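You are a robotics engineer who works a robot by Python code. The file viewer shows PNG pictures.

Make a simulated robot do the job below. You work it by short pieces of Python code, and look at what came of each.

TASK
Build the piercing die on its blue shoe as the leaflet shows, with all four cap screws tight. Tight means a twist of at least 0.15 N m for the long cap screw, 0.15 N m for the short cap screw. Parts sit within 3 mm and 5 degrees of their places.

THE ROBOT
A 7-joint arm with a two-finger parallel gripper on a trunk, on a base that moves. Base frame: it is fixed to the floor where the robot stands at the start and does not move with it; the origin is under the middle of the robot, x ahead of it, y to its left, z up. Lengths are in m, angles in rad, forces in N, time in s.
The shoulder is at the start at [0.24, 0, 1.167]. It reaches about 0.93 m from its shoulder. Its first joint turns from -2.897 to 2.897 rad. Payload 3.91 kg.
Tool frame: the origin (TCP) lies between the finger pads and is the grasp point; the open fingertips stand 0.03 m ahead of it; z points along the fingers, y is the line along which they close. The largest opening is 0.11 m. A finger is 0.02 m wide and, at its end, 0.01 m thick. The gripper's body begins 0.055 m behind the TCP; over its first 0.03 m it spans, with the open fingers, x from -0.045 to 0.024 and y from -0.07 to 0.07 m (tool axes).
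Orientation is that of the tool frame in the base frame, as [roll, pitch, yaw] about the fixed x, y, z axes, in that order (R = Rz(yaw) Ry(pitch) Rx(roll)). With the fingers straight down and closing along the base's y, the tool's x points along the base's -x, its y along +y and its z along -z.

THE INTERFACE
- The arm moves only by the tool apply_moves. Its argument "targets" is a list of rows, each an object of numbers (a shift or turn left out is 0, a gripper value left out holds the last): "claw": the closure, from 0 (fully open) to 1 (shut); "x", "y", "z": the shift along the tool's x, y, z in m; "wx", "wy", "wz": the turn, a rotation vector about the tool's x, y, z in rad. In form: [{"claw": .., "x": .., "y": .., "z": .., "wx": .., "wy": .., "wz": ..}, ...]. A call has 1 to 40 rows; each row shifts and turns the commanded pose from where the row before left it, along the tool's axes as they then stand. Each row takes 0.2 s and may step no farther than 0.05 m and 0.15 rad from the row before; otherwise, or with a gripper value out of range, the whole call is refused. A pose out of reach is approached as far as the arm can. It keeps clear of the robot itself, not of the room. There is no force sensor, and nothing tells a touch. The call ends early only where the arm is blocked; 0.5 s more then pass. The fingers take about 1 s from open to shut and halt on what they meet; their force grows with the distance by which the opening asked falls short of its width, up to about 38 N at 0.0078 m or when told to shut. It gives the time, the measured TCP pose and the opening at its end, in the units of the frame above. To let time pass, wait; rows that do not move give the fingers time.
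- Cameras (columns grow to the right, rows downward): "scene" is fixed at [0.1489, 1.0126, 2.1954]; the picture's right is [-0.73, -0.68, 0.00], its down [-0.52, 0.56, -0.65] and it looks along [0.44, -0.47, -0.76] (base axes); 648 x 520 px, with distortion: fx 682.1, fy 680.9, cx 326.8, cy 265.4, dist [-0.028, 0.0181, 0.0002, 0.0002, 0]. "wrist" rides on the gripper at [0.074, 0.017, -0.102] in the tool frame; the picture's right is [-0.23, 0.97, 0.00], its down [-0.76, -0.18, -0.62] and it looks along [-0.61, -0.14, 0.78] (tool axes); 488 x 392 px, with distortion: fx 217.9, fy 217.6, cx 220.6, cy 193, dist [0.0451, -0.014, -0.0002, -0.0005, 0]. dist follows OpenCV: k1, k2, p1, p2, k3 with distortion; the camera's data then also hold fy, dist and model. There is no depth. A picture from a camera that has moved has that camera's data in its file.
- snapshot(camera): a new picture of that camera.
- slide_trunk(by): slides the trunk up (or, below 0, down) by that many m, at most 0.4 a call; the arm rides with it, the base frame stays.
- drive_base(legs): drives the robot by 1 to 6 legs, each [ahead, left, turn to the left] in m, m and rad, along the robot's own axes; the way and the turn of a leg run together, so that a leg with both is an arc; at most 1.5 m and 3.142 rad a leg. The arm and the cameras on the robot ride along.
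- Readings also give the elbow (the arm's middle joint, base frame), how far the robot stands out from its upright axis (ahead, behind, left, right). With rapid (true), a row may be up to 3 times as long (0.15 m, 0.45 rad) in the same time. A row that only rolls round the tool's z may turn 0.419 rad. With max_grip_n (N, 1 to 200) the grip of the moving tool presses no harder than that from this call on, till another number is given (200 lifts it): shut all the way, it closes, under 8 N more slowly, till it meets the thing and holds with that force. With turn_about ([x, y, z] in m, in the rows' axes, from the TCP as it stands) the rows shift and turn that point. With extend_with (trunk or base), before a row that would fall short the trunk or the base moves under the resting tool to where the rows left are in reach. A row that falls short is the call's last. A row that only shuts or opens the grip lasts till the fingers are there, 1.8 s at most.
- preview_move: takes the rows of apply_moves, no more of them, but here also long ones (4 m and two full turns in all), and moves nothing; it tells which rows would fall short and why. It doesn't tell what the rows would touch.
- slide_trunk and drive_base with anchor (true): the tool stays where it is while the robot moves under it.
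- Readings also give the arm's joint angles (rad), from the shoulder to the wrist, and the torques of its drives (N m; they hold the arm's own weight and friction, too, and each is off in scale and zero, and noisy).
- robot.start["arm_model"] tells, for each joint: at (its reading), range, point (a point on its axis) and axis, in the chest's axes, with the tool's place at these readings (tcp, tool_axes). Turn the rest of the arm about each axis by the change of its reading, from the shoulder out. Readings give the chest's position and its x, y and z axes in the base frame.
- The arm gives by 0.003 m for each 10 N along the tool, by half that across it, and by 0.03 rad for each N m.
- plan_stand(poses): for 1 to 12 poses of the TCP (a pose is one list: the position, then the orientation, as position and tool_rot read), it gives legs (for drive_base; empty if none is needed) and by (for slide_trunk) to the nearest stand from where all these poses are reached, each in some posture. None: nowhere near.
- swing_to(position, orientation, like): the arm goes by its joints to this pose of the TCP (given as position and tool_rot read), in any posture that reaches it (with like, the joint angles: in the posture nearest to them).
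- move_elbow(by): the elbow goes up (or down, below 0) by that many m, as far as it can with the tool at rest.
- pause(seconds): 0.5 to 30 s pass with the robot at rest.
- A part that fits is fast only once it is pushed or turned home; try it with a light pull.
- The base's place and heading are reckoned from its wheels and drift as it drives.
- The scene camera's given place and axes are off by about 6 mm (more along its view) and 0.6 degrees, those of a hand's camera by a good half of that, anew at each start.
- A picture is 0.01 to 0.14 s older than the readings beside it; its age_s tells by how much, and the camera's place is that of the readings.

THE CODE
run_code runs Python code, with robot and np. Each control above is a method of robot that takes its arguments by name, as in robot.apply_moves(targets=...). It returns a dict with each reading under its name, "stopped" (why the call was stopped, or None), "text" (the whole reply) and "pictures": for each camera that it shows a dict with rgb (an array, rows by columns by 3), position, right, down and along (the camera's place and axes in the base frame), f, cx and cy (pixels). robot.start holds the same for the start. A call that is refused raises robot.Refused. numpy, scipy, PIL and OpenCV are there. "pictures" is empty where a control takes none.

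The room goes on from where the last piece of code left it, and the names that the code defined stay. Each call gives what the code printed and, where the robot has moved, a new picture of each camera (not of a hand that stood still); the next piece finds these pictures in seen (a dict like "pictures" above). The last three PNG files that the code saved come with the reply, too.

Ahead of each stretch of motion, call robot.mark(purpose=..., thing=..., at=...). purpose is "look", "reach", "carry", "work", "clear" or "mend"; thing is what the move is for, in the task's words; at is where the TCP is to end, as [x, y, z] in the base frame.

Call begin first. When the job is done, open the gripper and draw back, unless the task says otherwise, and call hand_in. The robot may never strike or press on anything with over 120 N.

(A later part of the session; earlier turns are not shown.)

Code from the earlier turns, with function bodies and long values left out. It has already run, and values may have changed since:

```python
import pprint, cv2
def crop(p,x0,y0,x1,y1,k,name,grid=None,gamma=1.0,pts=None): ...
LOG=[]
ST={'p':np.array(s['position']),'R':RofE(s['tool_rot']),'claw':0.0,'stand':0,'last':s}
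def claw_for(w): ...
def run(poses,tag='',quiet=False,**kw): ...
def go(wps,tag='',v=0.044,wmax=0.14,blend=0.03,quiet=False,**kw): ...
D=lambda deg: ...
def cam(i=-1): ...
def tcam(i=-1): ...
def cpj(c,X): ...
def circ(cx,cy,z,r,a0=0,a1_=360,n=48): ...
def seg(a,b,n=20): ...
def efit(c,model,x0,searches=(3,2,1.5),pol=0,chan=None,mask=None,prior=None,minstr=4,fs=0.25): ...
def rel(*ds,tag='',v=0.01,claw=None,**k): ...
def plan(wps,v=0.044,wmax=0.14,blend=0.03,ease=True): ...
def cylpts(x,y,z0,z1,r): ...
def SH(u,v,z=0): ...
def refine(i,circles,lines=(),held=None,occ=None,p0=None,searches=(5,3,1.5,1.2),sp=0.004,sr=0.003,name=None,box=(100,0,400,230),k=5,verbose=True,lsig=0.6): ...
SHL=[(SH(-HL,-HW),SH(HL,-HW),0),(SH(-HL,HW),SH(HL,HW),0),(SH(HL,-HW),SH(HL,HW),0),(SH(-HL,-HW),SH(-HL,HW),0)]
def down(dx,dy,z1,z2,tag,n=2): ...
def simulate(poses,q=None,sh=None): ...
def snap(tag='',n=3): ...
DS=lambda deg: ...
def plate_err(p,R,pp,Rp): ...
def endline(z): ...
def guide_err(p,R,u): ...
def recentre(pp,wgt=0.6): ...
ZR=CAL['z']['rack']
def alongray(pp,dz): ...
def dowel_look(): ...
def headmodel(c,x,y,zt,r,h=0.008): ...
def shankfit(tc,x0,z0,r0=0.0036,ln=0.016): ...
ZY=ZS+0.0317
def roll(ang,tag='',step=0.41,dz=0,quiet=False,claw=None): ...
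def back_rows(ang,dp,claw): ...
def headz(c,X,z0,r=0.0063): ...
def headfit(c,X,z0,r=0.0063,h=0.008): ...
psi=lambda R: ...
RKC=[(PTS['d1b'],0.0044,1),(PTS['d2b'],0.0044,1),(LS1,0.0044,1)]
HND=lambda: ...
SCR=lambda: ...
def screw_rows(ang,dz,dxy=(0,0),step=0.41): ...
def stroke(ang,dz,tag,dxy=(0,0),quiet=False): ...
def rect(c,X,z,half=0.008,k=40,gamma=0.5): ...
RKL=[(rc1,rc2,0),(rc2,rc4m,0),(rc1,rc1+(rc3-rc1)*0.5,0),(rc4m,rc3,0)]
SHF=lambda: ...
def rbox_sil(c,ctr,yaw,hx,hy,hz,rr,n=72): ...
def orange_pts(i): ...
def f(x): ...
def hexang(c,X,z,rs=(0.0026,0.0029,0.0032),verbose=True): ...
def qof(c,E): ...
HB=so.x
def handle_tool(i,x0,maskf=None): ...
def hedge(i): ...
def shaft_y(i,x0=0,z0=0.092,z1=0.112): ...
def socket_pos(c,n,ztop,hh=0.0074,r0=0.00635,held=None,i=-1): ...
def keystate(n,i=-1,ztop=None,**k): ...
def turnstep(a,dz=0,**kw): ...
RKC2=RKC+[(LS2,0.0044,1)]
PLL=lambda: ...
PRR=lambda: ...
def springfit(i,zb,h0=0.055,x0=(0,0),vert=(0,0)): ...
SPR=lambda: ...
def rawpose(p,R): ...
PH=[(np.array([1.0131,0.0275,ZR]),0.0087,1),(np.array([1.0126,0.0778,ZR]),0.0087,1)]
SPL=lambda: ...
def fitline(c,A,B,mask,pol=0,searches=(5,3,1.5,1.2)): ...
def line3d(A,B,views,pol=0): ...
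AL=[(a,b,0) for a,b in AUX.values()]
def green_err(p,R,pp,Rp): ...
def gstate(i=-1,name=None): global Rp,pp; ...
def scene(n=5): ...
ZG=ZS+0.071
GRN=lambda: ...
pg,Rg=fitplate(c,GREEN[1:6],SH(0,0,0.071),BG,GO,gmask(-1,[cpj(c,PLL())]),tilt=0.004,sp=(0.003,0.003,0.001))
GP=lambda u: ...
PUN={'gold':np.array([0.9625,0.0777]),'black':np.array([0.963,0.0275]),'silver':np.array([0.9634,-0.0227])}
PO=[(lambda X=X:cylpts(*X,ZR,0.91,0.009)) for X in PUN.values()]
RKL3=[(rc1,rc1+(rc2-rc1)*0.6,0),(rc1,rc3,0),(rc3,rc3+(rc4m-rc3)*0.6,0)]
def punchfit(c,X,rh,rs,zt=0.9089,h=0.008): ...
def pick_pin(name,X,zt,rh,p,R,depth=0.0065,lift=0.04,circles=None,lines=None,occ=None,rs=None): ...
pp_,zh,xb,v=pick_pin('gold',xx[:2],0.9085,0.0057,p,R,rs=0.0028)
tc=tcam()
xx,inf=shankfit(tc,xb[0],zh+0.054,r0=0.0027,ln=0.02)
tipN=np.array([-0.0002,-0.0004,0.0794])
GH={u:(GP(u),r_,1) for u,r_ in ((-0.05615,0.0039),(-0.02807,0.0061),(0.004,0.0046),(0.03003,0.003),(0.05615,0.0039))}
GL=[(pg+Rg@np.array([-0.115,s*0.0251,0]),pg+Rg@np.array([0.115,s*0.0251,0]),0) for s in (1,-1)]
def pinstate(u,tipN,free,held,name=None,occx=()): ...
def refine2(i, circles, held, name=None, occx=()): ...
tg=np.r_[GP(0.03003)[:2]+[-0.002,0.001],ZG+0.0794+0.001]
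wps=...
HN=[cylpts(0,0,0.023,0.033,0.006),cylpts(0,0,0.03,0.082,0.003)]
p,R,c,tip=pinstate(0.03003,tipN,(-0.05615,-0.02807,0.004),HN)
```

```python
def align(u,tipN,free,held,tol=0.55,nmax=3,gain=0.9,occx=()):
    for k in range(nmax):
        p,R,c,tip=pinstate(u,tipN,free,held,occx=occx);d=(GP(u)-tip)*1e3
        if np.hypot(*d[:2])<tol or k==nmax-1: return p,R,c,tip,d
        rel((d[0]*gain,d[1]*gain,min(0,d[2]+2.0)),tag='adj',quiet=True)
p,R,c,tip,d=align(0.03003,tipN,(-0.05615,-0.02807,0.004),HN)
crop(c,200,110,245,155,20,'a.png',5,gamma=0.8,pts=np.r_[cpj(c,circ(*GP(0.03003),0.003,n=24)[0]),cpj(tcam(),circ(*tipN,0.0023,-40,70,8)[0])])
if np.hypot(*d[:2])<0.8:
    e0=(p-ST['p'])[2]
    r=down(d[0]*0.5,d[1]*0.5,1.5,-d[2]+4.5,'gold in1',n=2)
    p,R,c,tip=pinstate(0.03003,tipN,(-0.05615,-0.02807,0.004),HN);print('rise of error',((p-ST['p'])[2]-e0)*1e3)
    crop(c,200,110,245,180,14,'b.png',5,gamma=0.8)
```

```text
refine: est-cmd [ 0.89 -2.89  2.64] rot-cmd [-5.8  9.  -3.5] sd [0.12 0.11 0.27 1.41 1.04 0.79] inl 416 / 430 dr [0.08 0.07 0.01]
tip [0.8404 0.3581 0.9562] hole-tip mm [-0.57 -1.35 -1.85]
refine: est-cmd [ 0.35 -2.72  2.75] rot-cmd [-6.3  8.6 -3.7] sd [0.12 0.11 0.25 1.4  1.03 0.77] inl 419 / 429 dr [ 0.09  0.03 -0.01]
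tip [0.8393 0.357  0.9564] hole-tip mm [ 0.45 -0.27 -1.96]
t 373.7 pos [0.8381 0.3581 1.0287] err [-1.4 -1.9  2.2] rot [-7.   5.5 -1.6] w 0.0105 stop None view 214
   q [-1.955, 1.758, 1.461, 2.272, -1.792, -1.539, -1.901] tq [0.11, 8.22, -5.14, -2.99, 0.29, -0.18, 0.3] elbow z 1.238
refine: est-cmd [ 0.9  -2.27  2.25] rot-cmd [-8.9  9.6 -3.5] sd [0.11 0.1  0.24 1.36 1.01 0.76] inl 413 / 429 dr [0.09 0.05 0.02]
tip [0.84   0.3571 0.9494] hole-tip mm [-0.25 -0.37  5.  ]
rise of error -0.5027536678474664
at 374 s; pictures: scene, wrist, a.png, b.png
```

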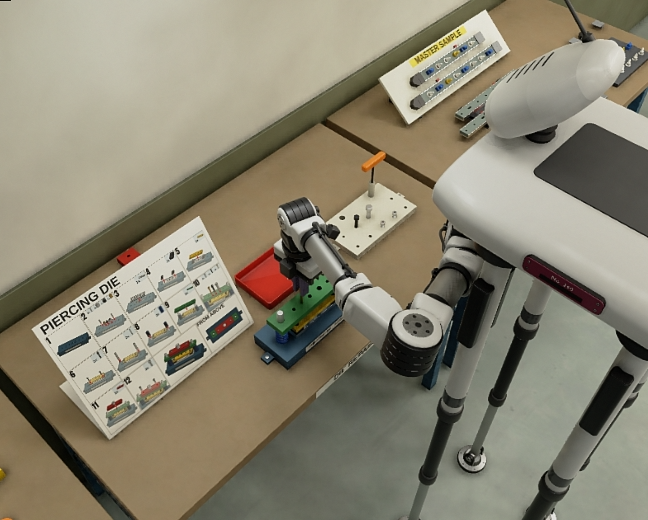

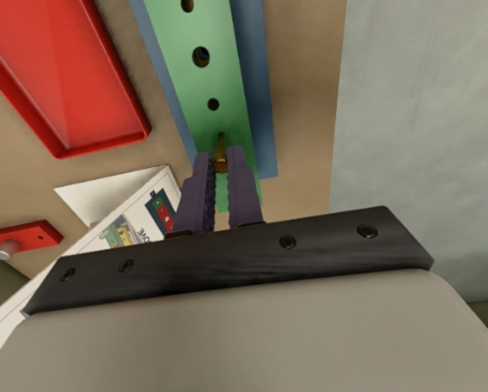

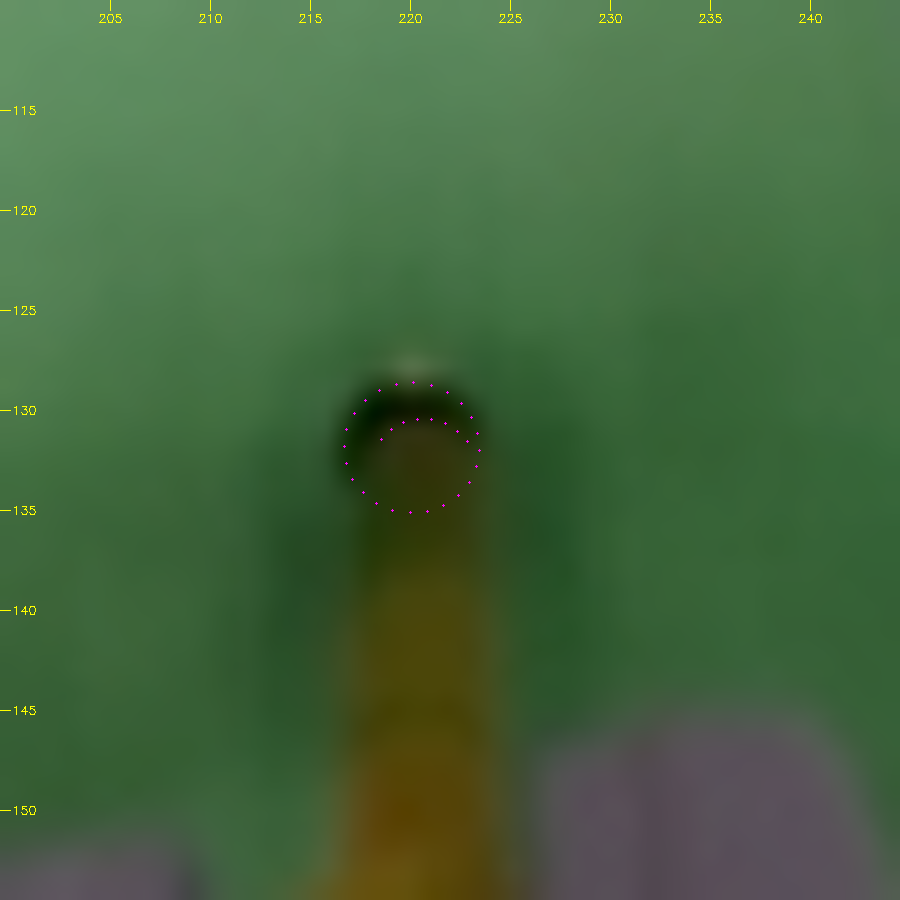

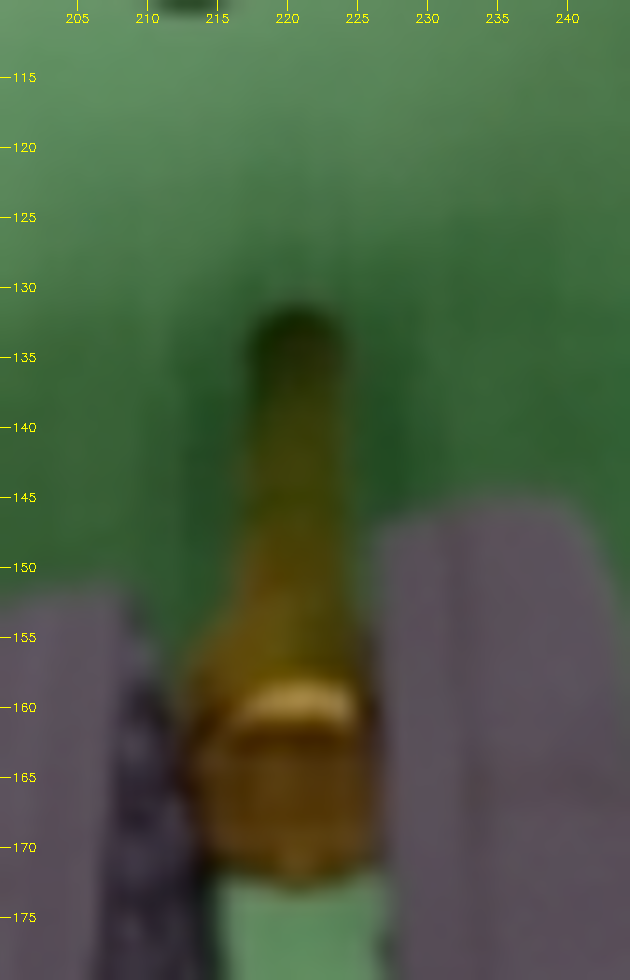

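```python
def sink(u,tipN,free,held,zh,hh,p,tip,name,occx=()):
    e0=(p-ST['p'])[2];d=np.clip((GP(u)-tip)[:2]*1e3*0.6,-0.5,0.5)
    H=(tip[2]-ZY-0.003)*1e3
    r=down(d[0],d[1],H*0.3,H,name+' in2',n=2)
    p,R,c,tip=pinstate(u,tipN,free,held,occx=occx);rise=(p-ST['p'])[2]-e0;print('rise',rise*1e3)
    assert rise<0.002
    yh=SH(u+0.0002,0.0002,0.0317);d=np.clip(((GP(u)+yh)/2-tip)[:2]*1e3*0.6,-0.5,0.5);H=(p[2]-(ZG+zh+hh))*1e3
    r=down(d[0],d[1],2,H-0.2,name+' in3',n=2)
    p,R,c,tip=pinstate(u,tipN,free,held,occx=occx);print('rise',((p-ST['p'])[2]-e0)*1e3,'head top above green',(p[2]-zh-pg[2])*1e3)
    return p,R,c,tip
p,R,c,tip=sink(0.03003,tipN,(-0.05615,-0.02807,0.004),HN,zh,0.008,p,tip,'gold')
crop(c,180,110,270,190,11,'b.png',10,gamma=0.8)
```

```text
t 374.6 pos [0.8381 0.3566 0.9991] err [-1.2 -3.1  3.7] rot [-1.   0.6 -2.6] w 0.0105 stop None view 215
   q [-1.951, 1.735, 1.538, 2.29, -1.717, -1.489, -1.911] tq [-0.65, 7.89, -5.25, -2.42, 0.49, 0.02, 0.21] elbow z 1.2299
refine: est-cmd [ 1.15 -2.02  3.58] rot-cmd [-4.   5.4 -4.4] sd [0.07 0.06 0.2  1.21 0.89 0.73] inl 409 / 424 dr [0.16 0.1  0.04]
tip [0.8405 0.3576 0.9196] hole-tip mm [-0.68 -0.79 34.77]
rise 1.3318548586227497
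t 375.6 pos [0.8386 0.3574 0.988 ] err [-0.4 -2.   4.9] rot [-3.   1.6 -2.6] w 0.0105 stop None view 216
   q [-1.948, 1.719, 1.567, 2.29, -1.688, -1.48, -1.915] tq [-0.9, 7.2, -3.84, -2.32, 0.96, 0.21, 0.17] elbow z 1.2219
refine: est-cmd [ 1.1  -1.9   4.11] rot-cmd [-4.4  4.6 -4.1] sd [0.07 0.05 0.18 1.15 0.84 0.72] inl 388 / 419 dr [0.15 0.12 0.08]
tip [0.8402 0.3573 0.9078] hole-tip mm [-0.37 -0.56 46.61]
rise 1.8557164229839884 head top above green 8.935087573379242
at 376 s; pictures: scene, wrist, b.png
```

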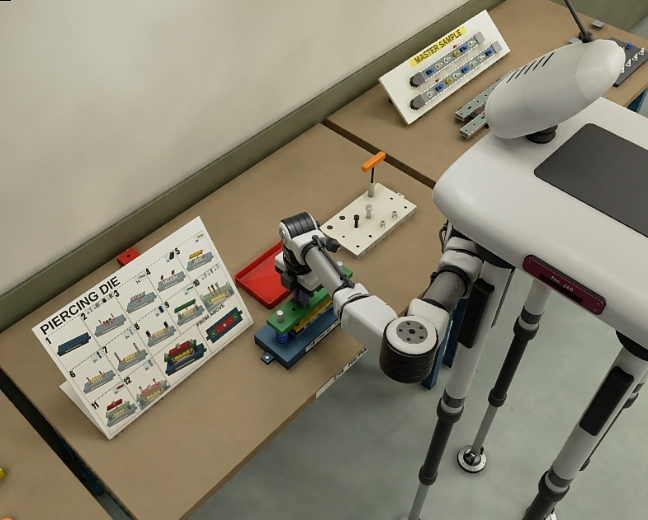

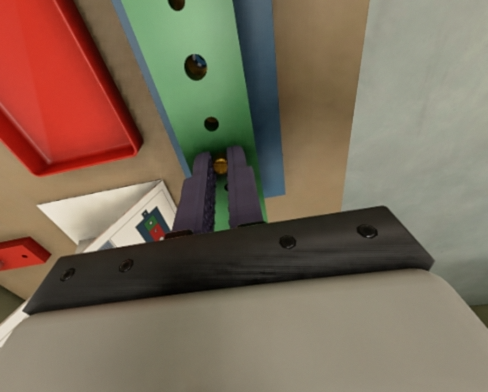

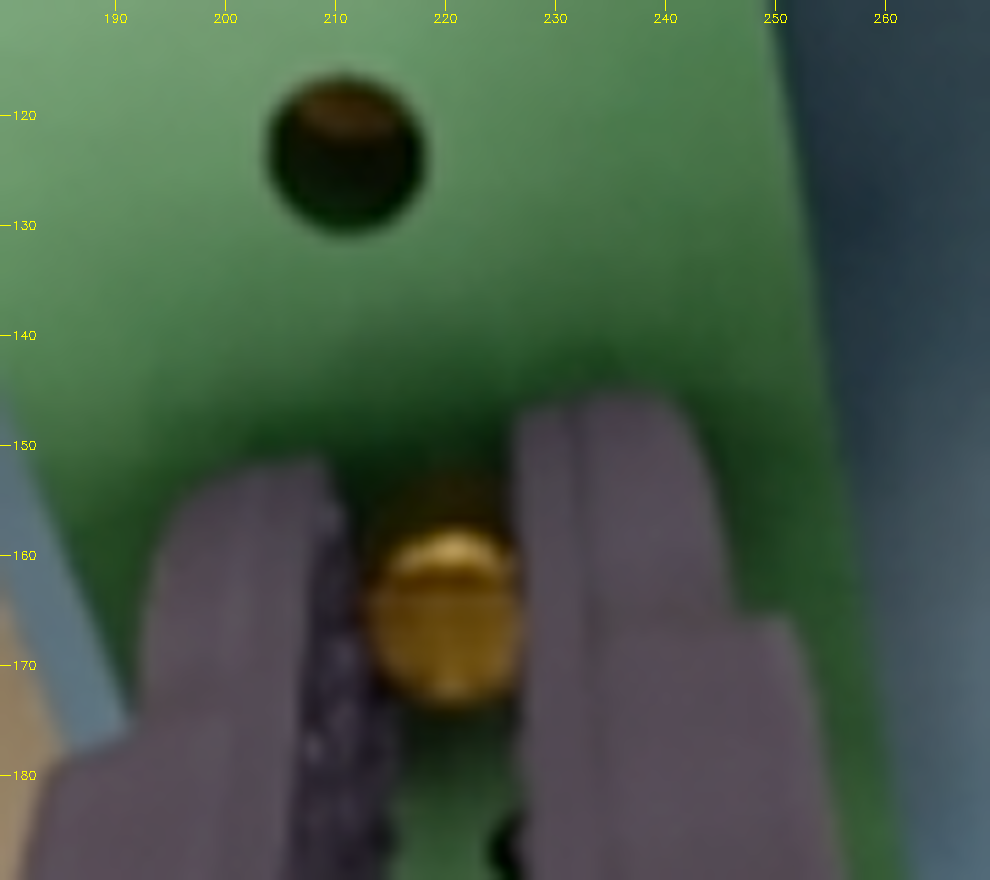

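```python
def leave(name,u,free,rh,w=0.032,occx=()):
    robot.mark(purpose="clear",thing=name,at=[*GP(u)[:2],1.03])
    p0=ST['p'].copy()
    r=run([(p0+[0,0,0.001],ST['R'],claw_for(w)),(p0+[0,0,0.001],ST['R'],None),(p0+[0,0,0.001],ST['R'],None),(p0+[0,0,0.012],ST['R'],None),(p0+[0,0,0.04],ST['R'],None)],name+' left')
    p,R,c=refine2(-1,[GH[k] for k in free],None,occx=list(occx)+[lambda:cylpts(*GP(u)[:2],ZG,ZG+0.01,rh+0.001)])
    xx,inf=headfit(c,GP(u),ZG+0.0085,r=rh);print(name,'top,bottom,r,dx,dy',((xx-[pg[2],pg[2],0,0,0])*1e3).round(2),inf['rms'],inf['n'],inf['N'])
    crop(c,180,90,270,180,10,'b.png',10,gamma=0.8,pts=inf['uv'])
leave('gold punch',0.03003,(-0.05615,-0.02807,0.004,0.05615),0.0057)
robot.mark(purpose="reach",thing="black punch",at=[0.963,0.0275,0.933])
tg=np.array([0.9625,0.0295,0.966])
wps=[(np.array([0.87,0.31,1.04]),None,None),(tg+[-0.015,0.04,0.06],D(260),None),(tg,D(258),None)]
q=simulate(plan(wps));assert q[6]>-2.9
r=go(wps,'black hover')
PH2=PH+[(np.array([0.9626,0.0775,ZR]),0.0036,1)]
p,R,c=refine(-1,RKC[:2]+PH2,RKL3,occ=[HND,SHF]+PO[1:],p0=LOG[-1]['p']);print(p)
xx,inf=punchfit(c,PUN['black'],0.0072,0.0043)
crop(c,190,100,260,170,13,'a.png',10,gamma=0.7,pts=inf['uv'])
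```

```text
t 377.1 pos [0.84   0.3579 1.0258] err [ 1.  -1.5  2.7] rot [-3.   1.6 -2.6] w 0.0316 stop None view 217
   q [-1.953, 1.754, 1.468, 2.274, -1.778, -1.532, -1.902] tq [0.38, 7.56, -4.75, -2.6, 0.13, -0.19, 0.22] elbow z 1.2364
refine: est-cmd [ 2.31 -1.02  2.43] rot-cmd [-3.3  4.5 -3.3] sd [0.11 0.12 0.26 1.72 1.05 0.89] inl 372 / 383 dr [0.09 0.06 0.05 0.  ]
gold punch top,bottom,r,dx,dy [10.12  1.52  5.88  0.32 -0.03] 0.19605003420686973 48 58
sim q [-0.91  1.8   1.68  2.22 -1.69 -1.35 -2.64] elbow [0.829 0.357 1.247] min clear [0.273 0.231 0.241 0.221 0.139 0.213] err 0.0
t 379.4 pos [0.9615 0.0284 0.9701] err [-1.  -1.1  4.1] rot [ 0.8  8.6 -0.6] w 0.0316 stop None view 218
   q [-0.911, 1.813, 1.679, 2.224, -1.709, -1.34, -2.642] tq [-1.11, 8.5, -5.42, -1.53, 0.24, -0.14, 0.27] elbow z 1.2551
refine: est-cmd [ 0.31 -3.15  4.91] rot-cmd [ 2.5 12.5  0.6] sd [0.28 0.22 0.17 2.08 2.42 1.08] inl 262 / 270 dr [-0.03 -0.06 -0.32 -0.4  -0.38]
[0.9628 0.0263 0.9709]
punch [0.963  0.0271 0.9086 0.0071 0.0043] rms 0.12 54 56
at 379 s; pictures: scene, wrist, b.png, a.png
```

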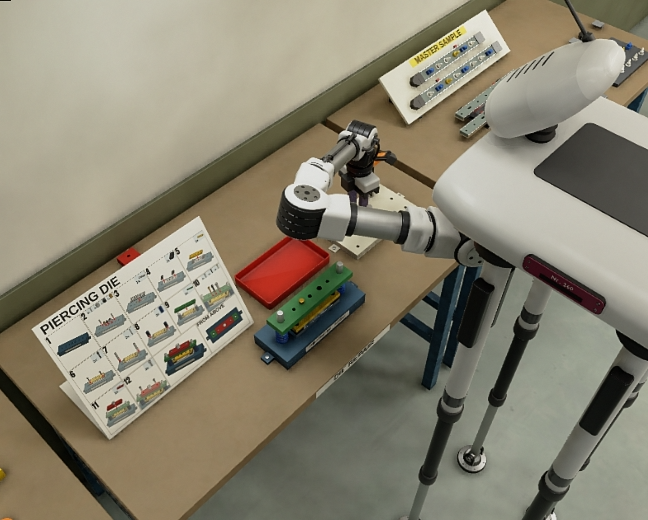

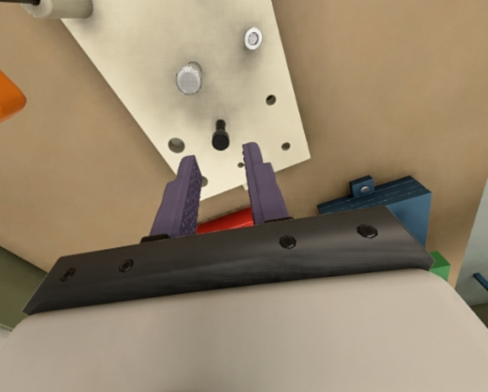

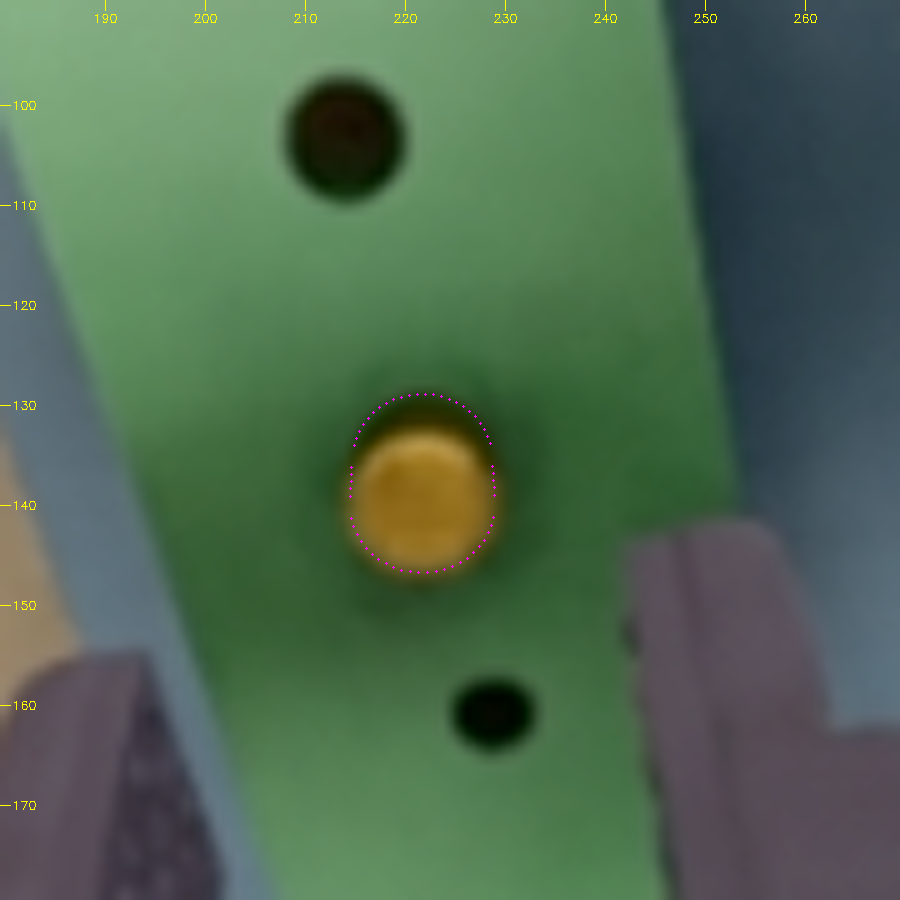

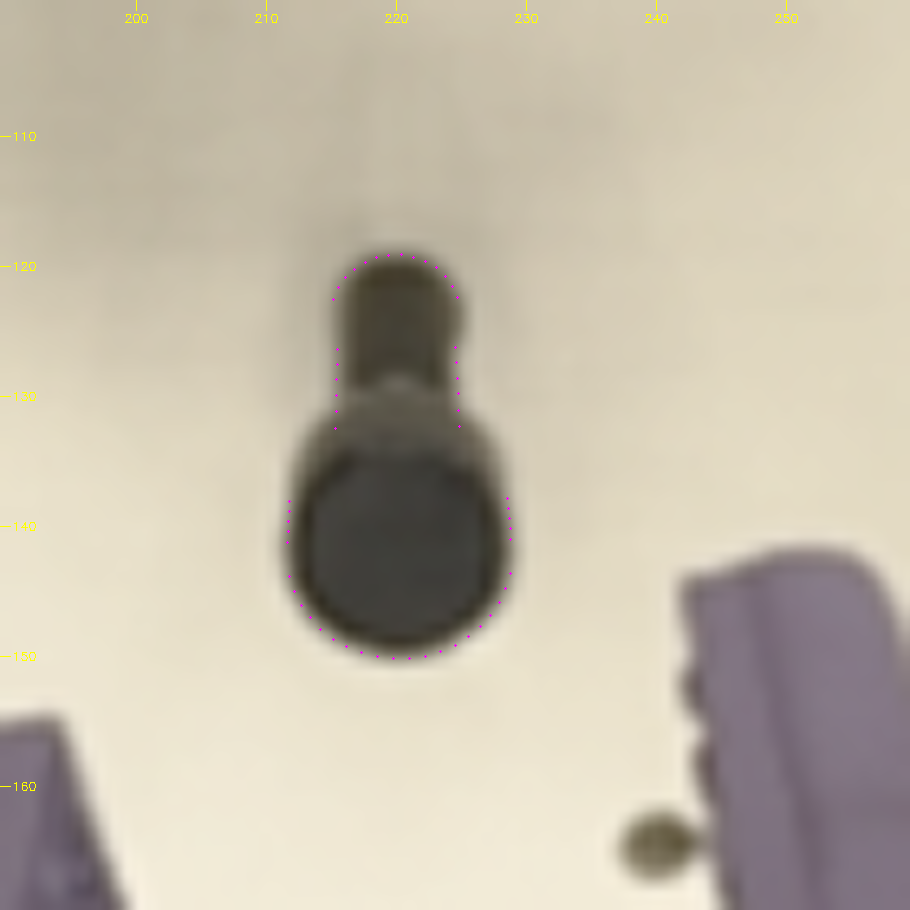

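```python
pp_,zh,xb,v=pick_pin('black',xx[:2],0.9086,0.0071,p,R,rs=0.0043,circles=RKC[:2]+PH2,occ=[HND,SHF]+PO[1:])
robot.mark(purpose="carry",thing="black punch",at=[0.840,0.331,0.987])
r=go([(pp_+[0,0,0.012],None,None),(pp_+[0,0,0.05],None,None)],'black lifted',v=0.025)
tc=tcam();xx,inf=shankfit(tc,xb[0],zh+0.055,r0=0.0042,ln=0.02);print(xx,inf['rms'],inf['n'],'length',xx[1]-zh)
x2,inf=shankfit(tc,xb[0]+0.001,zh+0.053,r0=0.0042,ln=0.02)
t=((zh+0.0555)-xx[1])/(x2[1]-xx[1]);tipN=np.array([xb[0]+0.001*t,xx[0]+(x2[0]-xx[0])*t,zh+0.0555]);print('tip',tipN)
tg=np.r_[GP(0.004)[:2]+[-0.0005,0.002],ZG+tipN[2]+0.001]
wps=[(np.array([0.945,0.10,1.04]),None,None),(np.array([0.865,0.305,1.06]),DS(268),None),(tg+[0,0,0.015],DS(270),None),(tg,DS(270),None)]
r=go(wps,'black hover hole')
HN=[cylpts(0,0,0.023,0.034,0.0075),cylpts(0,0,0.03,0.082,0.0046)]
GLD=lambda:cylpts(*GP(0.03003)[:2],ZG,ZG+0.011,0.0066)
p,R,c,tip=pinstate(0.004,tipN,(-0.05615,-0.02807),HN,occx=[GLD])
crop(c,200,110,245,155,20,'b.png',5,gamma=0.8,pts=np.r_[cpj(c,circ(*GP(0.004),0.0046,n=24)[0]),cpj(tcam(),circ(*tipN,0.0036,-40,70,8)[0])])
```

```text
t 380.5 pos [0.9612 0.0287 0.9326] err [-1.7 -1.6  4.4] rot [-2.   5.1 -1.6] w 0.0316 stop None view 219
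   q [-0.895, 1.759, 1.763, 2.22, -1.614, -1.304, -2.662] tq [0.19, 8.15, -4.79, -1.18, 0.2, -0.16, 0.21] elbow z 1.2303
refine: est-cmd [-0.21 -2.83  4.33] rot-cmd [-1.4  9.3 -0.5] sd [0.17 0.16 0.16 1.79 2.17 1.19] inl 228 / 243 dr [-0.03  0.02 -0.5  -0.2  -0.35]
head in tool [ 0.0002 -0.0005  0.0072] 0.023924066927960452 0.062527791509116 24
t 381.5 pos [0.9628 0.0282 0.9322] err [-0.3 -2.   4. ] rot [-2.4  3.2 -1.6] w 0.0137 stop None view 220
   q [-0.892, 1.759, 1.763, 2.218, -1.614, -1.304, -2.662] tq [-0.41, 8.7, -5.18, -0.77, 0.07, -0.14, 0.24] elbow z 1.2317
refine: est-cmd [-0.4  -2.04  4.03] rot-cmd [-2.4  3.2 -1.7] sd [0.88 4.   3.91 3.   3.   2.9 ] inl 19 / 19 dr [0. 0. 0. 0. 0.]
head top z_tool 0.023624509513983205 rack hole in tool [-0.0008  0.0002  0.005 ] 24 vertical [-0.003  -0.0026  1.    ]
t 382.8 pos [0.9616 0.0304 0.9818] err [-1.5  0.1  3.6] rot [-2.   5.1 -1.6] w 0.0137 stop None view 221
   q [-0.922, 1.824, 1.649, 2.22, -1.735, -1.358, -2.63] tq [0.23, 8.21, -4.89, -2.3, 0.1, -0.17, 0.17] elbow z 1.2568
[-0.      0.08    0.0043  0.0037] 0.07791273253141541 38 length 0.05634510940797548
tip [-0.0004  0.0001  0.0791]
t 385.2 pos [0.8378 0.3335 1.0365] err [-1.9  0.8  1.8] rot [-4.   5.6 -3.6] w 0.0137 stop None view 222
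   q [-1.936, 1.761, 1.426, 2.321, -1.813, -1.55, -1.972] tq [-0.02, 7.76, -5.18, -2.2, 0.13, -0.07, 0.2] elbow z 1.2445
refine: est-cmd [1.04 0.33 2.84] rot-cmd [-6.5  8.2 -7.4] sd [0.13 0.13 0.32 1.67 1.05 0.98] inl 390 / 406 dr [0.09 0.1 ]
tip [0.84   0.333  0.9584] hole-tip mm [ 0.17 -2.22 -4.05]
at 385 s; pictures: scene, wrist, a.png, b.png
```

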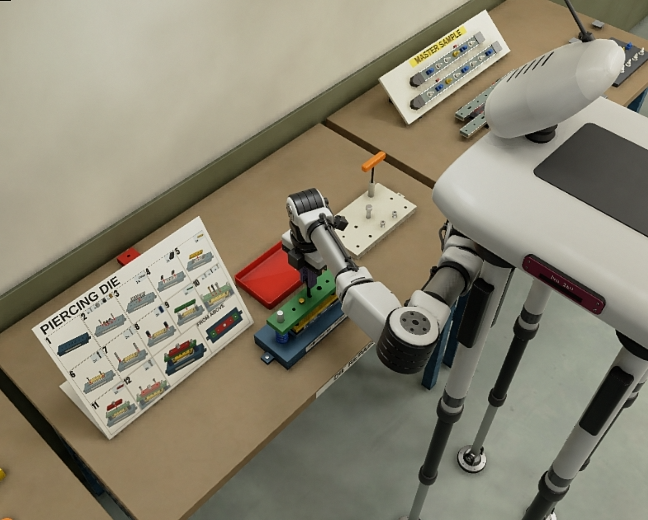

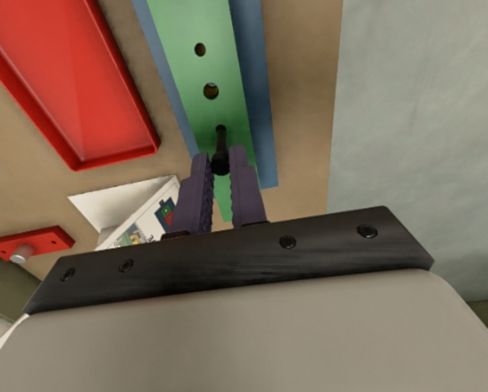

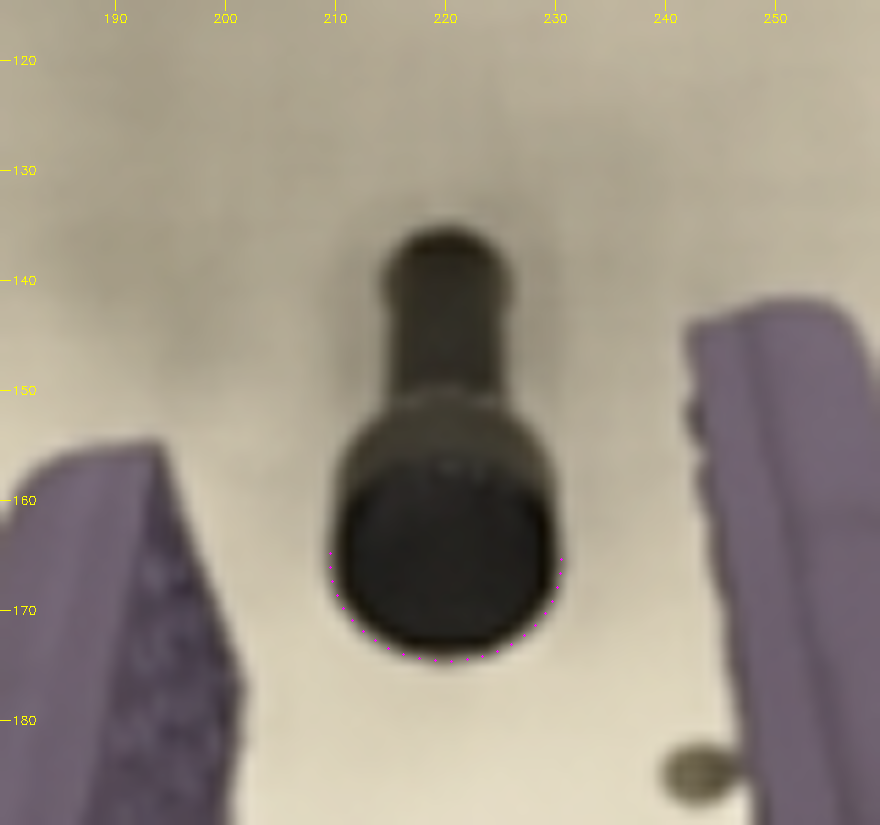

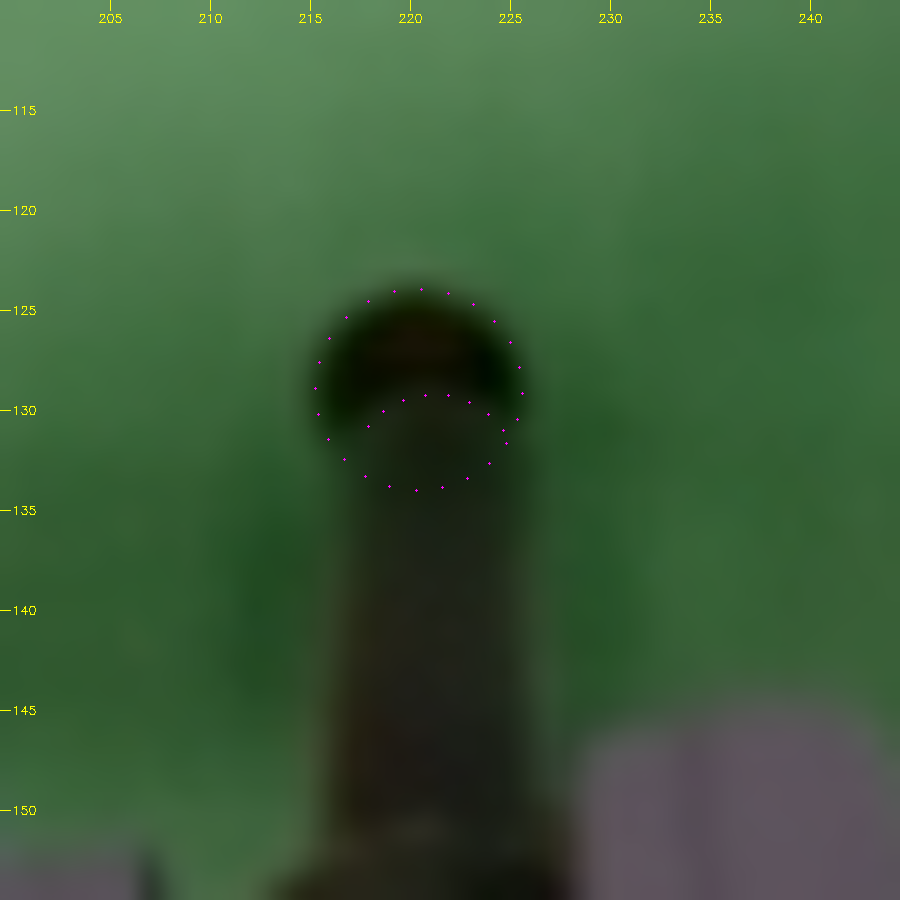

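```python
FR=(-0.05615,-0.02807)
p,R,c,tip,d=align(0.004,tipN,FR,HN,occx=[GLD],tol=0.6)
assert np.hypot(*d[:2])<0.9
e0=(p-ST['p'])[2]
r=down(d[0]*0.5,d[1]*0.5,1.5,-d[2]+4.5,'black in1',n=2)
p,R,c,tip=pinstate(0.004,tipN,FR,HN,occx=[GLD]);rise=(p-ST['p'])[2]-e0;print('rise of error',rise*1e3)
assert rise<0.0015
p,R,c,tip=sink(0.004,tipN,FR,HN,zh,0.0085,p,tip,'black',occx=[GLD])
crop(c,180,110,270,190,11,'b.png',10,gamma=0.7)
```

```text
refine: est-cmd [1.04 0.33 2.84] rot-cmd [-6.5  8.2 -7.4] sd [0.13 0.13 0.32 1.67 1.05 0.98] inl 390 / 406 dr [0.09 0.1 ]
tip [0.84   0.333  0.9584] hole-tip mm [ 0.17 -2.22 -4.05]
refine: est-cmd [0.84 0.81 2.71] rot-cmd [-5.6  8.3 -6.1] sd [0.12 0.12 0.31 1.63 1.04 0.96] inl 397 / 410 dr [0.05 0.07]
tip [0.8399 0.3315 0.9563] hole-tip mm [ 0.23 -0.78 -1.87]
refine: est-cmd [0.93 0.38 1.92] rot-cmd [-5.3  8.9 -5.4] sd [0.12 0.12 0.3  1.64 1.03 0.97] inl 397 / 407 dr [0.04 0.05]
tip [0.8401 0.3304 0.9555] hole-tip mm [-0.02  0.33 -1.08]
t 387.0 pos [0.8387 0.3302 1.0301] err [-1.3 -0.1  3. ] rot [-4.   5.6 -3.6] w 0.0137 stop None view 225
   q [-1.929, 1.754, 1.442, 2.332, -1.798, -1.541, -1.986] tq [-0.11, 7.62, -4.73, -2.5, 0.08, -0.15, 0.2] elbow z 1.2413
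refine: est-cmd [ 0.89 -0.44  3.26] rot-cmd [-4.9  8.9 -6.2] sd [0.11 0.11 0.3  1.61 1.02 0.97] inl 393 / 407 dr [0.06 0.04]
tip [0.8401 0.3298 0.9512] hole-tip mm [0.02 0.95 3.16]
rise of error 1.3408282659688187
t 388.0 pos [0.8391 0.3306 0.9962] err [-0.9 -0.1  2. ] rot [-4.   5.6 -4.6] w 0.0137 stop None view 226
   q [-1.922, 1.71, 1.529, 2.347, -1.707, -1.506, -1.998] tq [-0.43, 7.71, -4.64, -1.42, 0.06, -0.02, 0.2] elbow z 1.2239
refine: est-cmd [ 0.89 -0.7   3.07] rot-cmd [-5.7  8.9 -7.1] sd [0.08 0.07 0.22 1.42 0.85 0.93] inl 385 / 400 dr [0.07 0.08]
tip [0.8401 0.33   0.9181] hole-tip mm [ 0.01  0.78 36.27]
rise -0.18147000269053137
t 388.9 pos [0.8377 0.3318 0.9878] err [-2.3  0.6  4. ] rot [-3.   2.6 -3.6] w 0.0137 stop None view 227
   q [-1.92, 1.71, 1.557, 2.347, -1.686, -1.487, -1.998] tq [-0.15, 7.16, -3.75, -1.41, 0.11, -0.04, 0.24] elbow z 1.2214
refine: est-cmd [ 0.78 -0.77  4.2 ] rot-cmd [-4.3  7.9 -7.5] sd [0.07 0.06 0.2  1.28 0.81 0.92] inl 370 / 390 dr [0.09 0.11]
tip [0.8401 0.3305 0.9089] hole-tip mm [-0.01  0.24 45.47]
rise 0.9409374497392209 head top above green 10.0336334614477
at 389 s; pictures: scene, wrist, b.png
```

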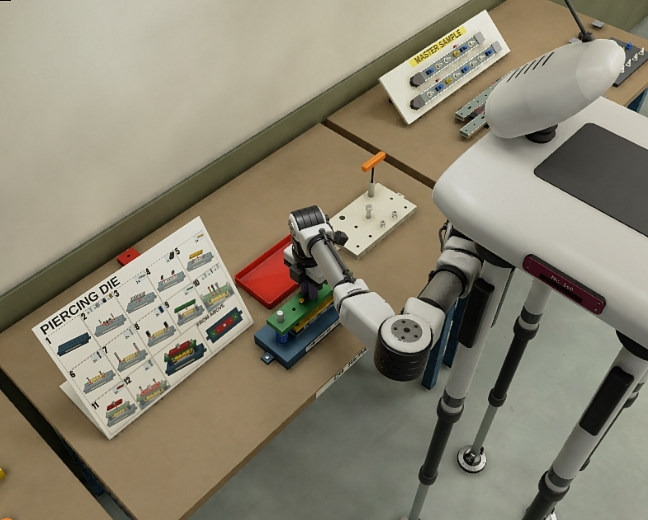

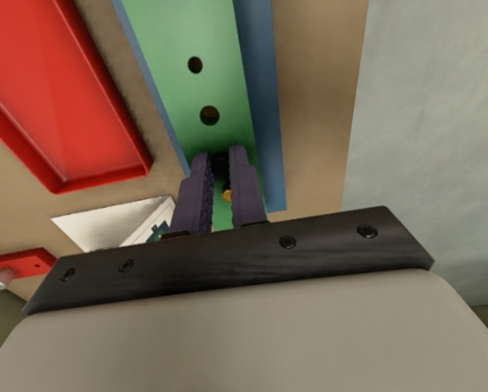

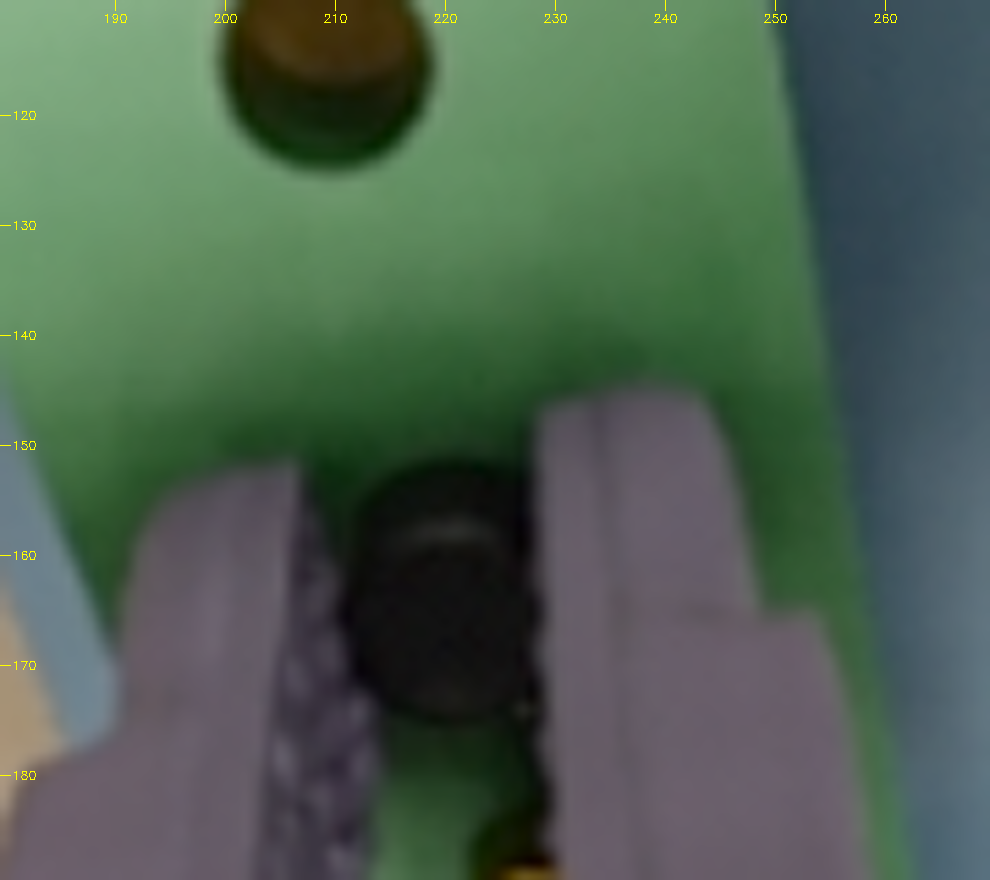

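```python
leave('black punch',0.004,(-0.05615,-0.02807,0.05615),0.0071,w=0.034,occx=[GLD])
robot.mark(purpose="reach",thing="silver punch",at=[0.9634,-0.0227,0.933])
tg=np.array([0.9628,-0.0205,0.964])
wps=[(np.array([0.87,0.29,1.04]),D(255),None),(tg+[-0.015,0.04,0.06],D(152),None),(tg,D(146),None)]
r=go(wps,'silver hover',wmax=0.148)
PH3=PH2+[(np.array([0.963,0.0272,ZR]),0.0048,1)]
SS=[np.array([0.9128,-0.023]),np.array([0.9134,-0.0733])]
SSO=[(lambda X=X:cylpts(*X,ZR,0.887,0.0075)) for X in SS]
p,R,c=refine(-1,RKC2+PH3,RKL,occ=[HND,SHF,PO[2]]+SSO,p0=LOG[-1]['p'],name='a.png',box=(0,0,488,260),k=3);print(p)
xx,inf=punchfit(c,PUN['silver'],0.0086,0.0058,h=0.009)
H=np.array([HB[:3]+np.array([sx*0.0088,0.0418,0.0102]) for sx in (-1,1)]);print('handle corners in tool',((H-[*xx[:2],0.933])@R).round(4))
```

```text
t 390.4 pos [0.8391 0.3319 1.0285] err [-0.9  0.7  4.7] rot [-4.   5.6  0.4] w 0.0336 stop None view 228
   q [-1.93, 1.747, 1.445, 2.334, -1.789, -1.541, -1.99] tq [0.4, 7.63, -4.69, -2.43, 0.13, -0.15, 0.17] elbow z 1.2362
refine: est-cmd [ 0.65 -0.9   4.27] rot-cmd [-5.2  7.1 -1.7] sd [0.12 0.13 0.29 1.82 1.03 1.01] inl 379 / 391 dr [0.09 0.03 0.  ]
black punch top,bottom,r,dx,dy [ 9.29  1.27  7.34  0.37 -0.03] 0.17620562055458522 55 58
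t 394.2 pos [ 0.961  -0.0214  0.9692] err [-1.8 -0.9  5.2] rot [0.6 2.  1.9] w 0.0336 stop None view 229
   q [-0.777, 1.642, 1.595, 2.183, -1.618, -1.51, -0.813] tq [-0.48, 8.5, -5.45, -0.74, 0.22, -0.09, 0.25] elbow z 1.1962
refine: est-cmd [-0.5  -2.85  5.47] rot-cmd [ 3.8  2.4 -1.5] sd [0.2  0.14 0.08 1.21 1.92 0.4 ] inl 312 / 319 dr [ 0.    0.04 -0.18 -0.   -0.2  -0.22 -0.09  0.22]
[ 0.9623 -0.0233  0.9695]
punch [ 0.9635 -0.023   0.9067  0.0084  0.0062] rms 0.15 37 56
handle corners in tool [[-0.0498  0.0004 -0.0704]
 [-0.0644  0.0103 -0.0704]]
at 394 s; pictures: scene, wrist, b.png, a.png
```

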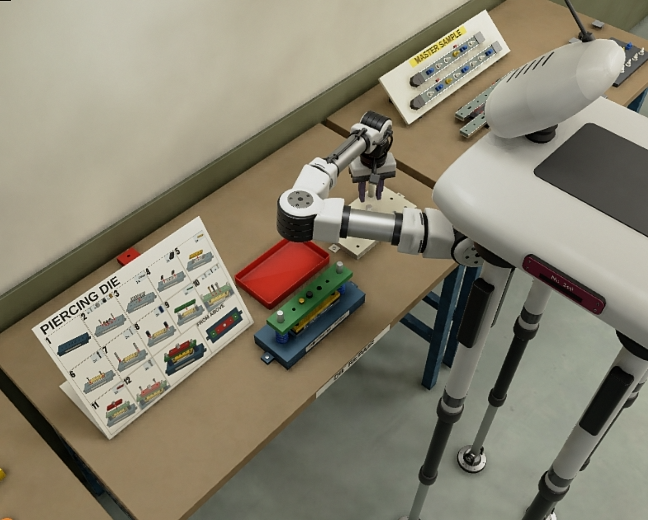

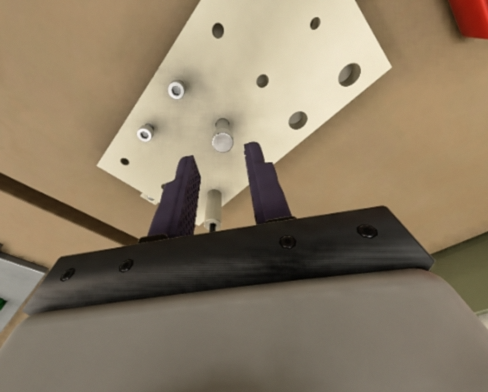

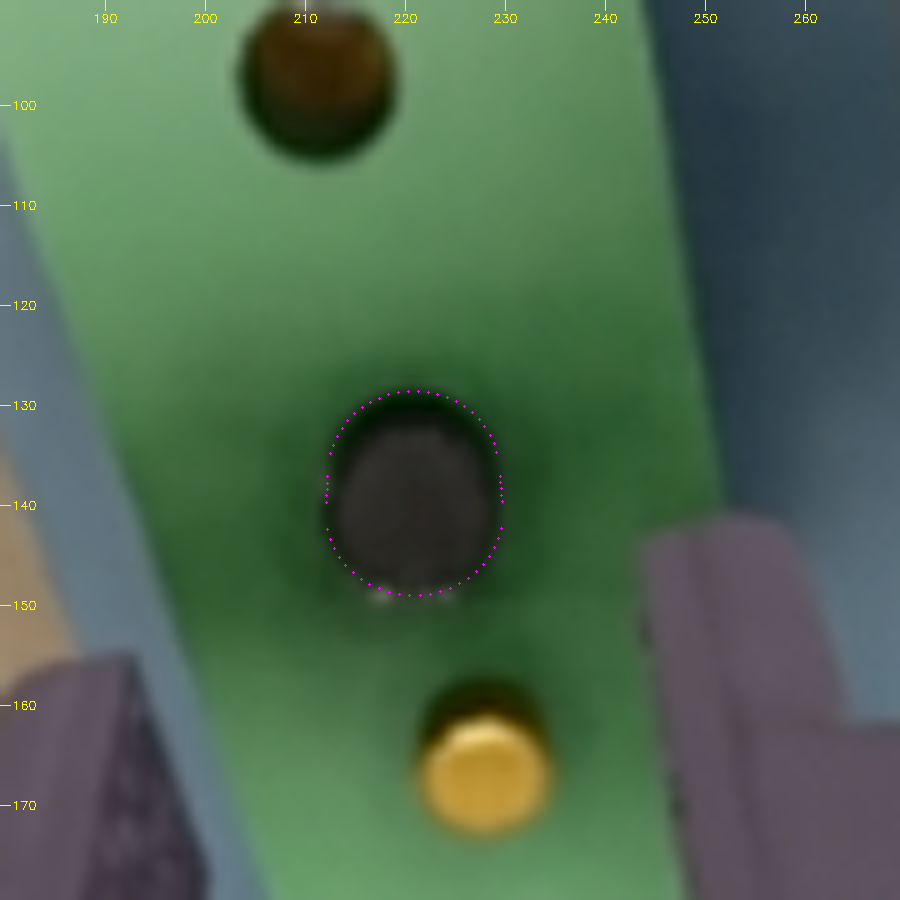

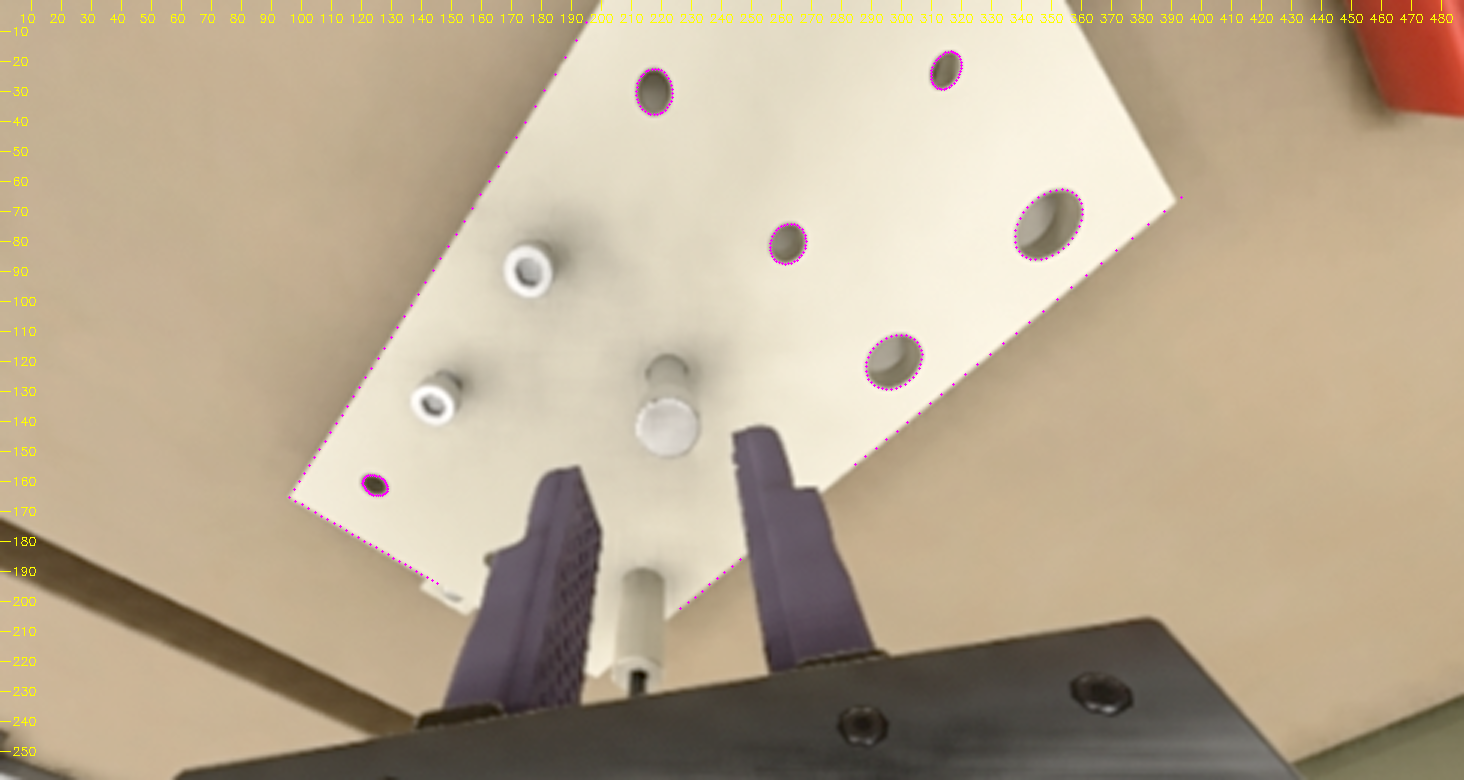

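```python
x_,inf=efit(c,lambda y:circ(y[0],y[1],0.9086,y[2]),[0.9634,-0.0227,0.0083],searches=(3,1.5));print(x_,inf['n'],inf['rms'])
X=(x_[:2]+xx[:2])/2+R[:2,0]*0.0006
pp_,zh,xb,v=pick_pin('silver',X,0.9086,0.0085,p,R,rs=0.0058,circles=RKC2+PH3,lines=RKL,occ=[HND,SHF,PO[2]]+SSO,depth=0.007)
robot.mark(purpose="carry",thing="silver punch",at=[0.8403,0.299,0.988])
r=go([(pp_+[0,0,0.012],None,None),(pp_+[0,0,0.05],None,None)],'silver lifted',v=0.025)
tc=tcam();xx,inf=shankfit(tc,xb[0],zh+0.055,r0=0.0057,ln=0.02);print(xx,inf['rms'],inf['n'],'length',xx[1]-zh)
crop(tc,190,110,250,180,12,'b.png',10,gamma=1.3,pts=inf['uv'])
```

```text
[ 0.9627 -0.0227  0.0083] 39 0.18614015488779284
t 395.3 pos [ 0.9621 -0.0192  0.9305] err [-1.2  0.4  3.4] rot [-0.5  0.3  1.9] w 0.0336 stop None view 230
   q [-0.777, 1.588, 1.679, 2.182, -1.525, -1.471, -0.815] tq [0.33, 8.84, -5.14, -0.54, 0.18, -0.15, 0.26] elbow z 1.1726
refine: est-cmd [-0.45 -1.71  3.13] rot-cmd [ 2.5  3.5 -0.5] sd [0.1  0.07 0.06 0.94 1.58 0.35] inl 305 / 316 dr [-0.    0.1  -0.17  0.   -0.23 -0.23 -0.08  0.2 ]
head in tool [-0.0014 -0.0009  0.009 ] 0.02166495240505073 0.11355469607500339 23
t 396.1 pos [ 0.9615 -0.0204  0.9321] err [-2.6  0.5  3. ] rot [-0.5  0.3  1.9] w 0.0163 stop None view 231
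   q [-0.775, 1.59, 1.674, 2.178, -1.529, -1.475, -0.813] tq [0.15, 8.48, -5.26, -0.18, 0.11, -0.14, 0.23] elbow z 1.1737
refine: est-cmd [-0.24 -1.27  3.23] rot-cmd [2.7 3.2 0.4] sd [0.1  0.07 0.05 0.82 1.46 0.33] inl 328 / 344 dr [-0.    0.08 -0.11 -0.12 -0.24 -0.24 -0.1   0.2 ]
head top z_tool 0.023756449105255872 rack hole in tool [-0.0004 -0.0008  0.0069] 21 vertical [-0.0041 -0.0005  1.    ]
t 397.2 pos [ 0.9626 -0.0218  0.9845] err [-1.4 -0.9  5.4] rot [-0.5  0.3  1.9] w 0.0164 stop None view 232
   q [-0.78, 1.655, 1.559, 2.18, -1.648, -1.531, -0.81] tq [-0.2, 9.25, -5.21, -1.51, 0.01, -0.24, 0.2] elbow z 1.1999
[-0.0003  0.0811  0.0059  0.0053] 0.08841048204420263 36 length 0.05737379868738991
at 397 s; pictures: scene, wrist, a.png, b.png
```

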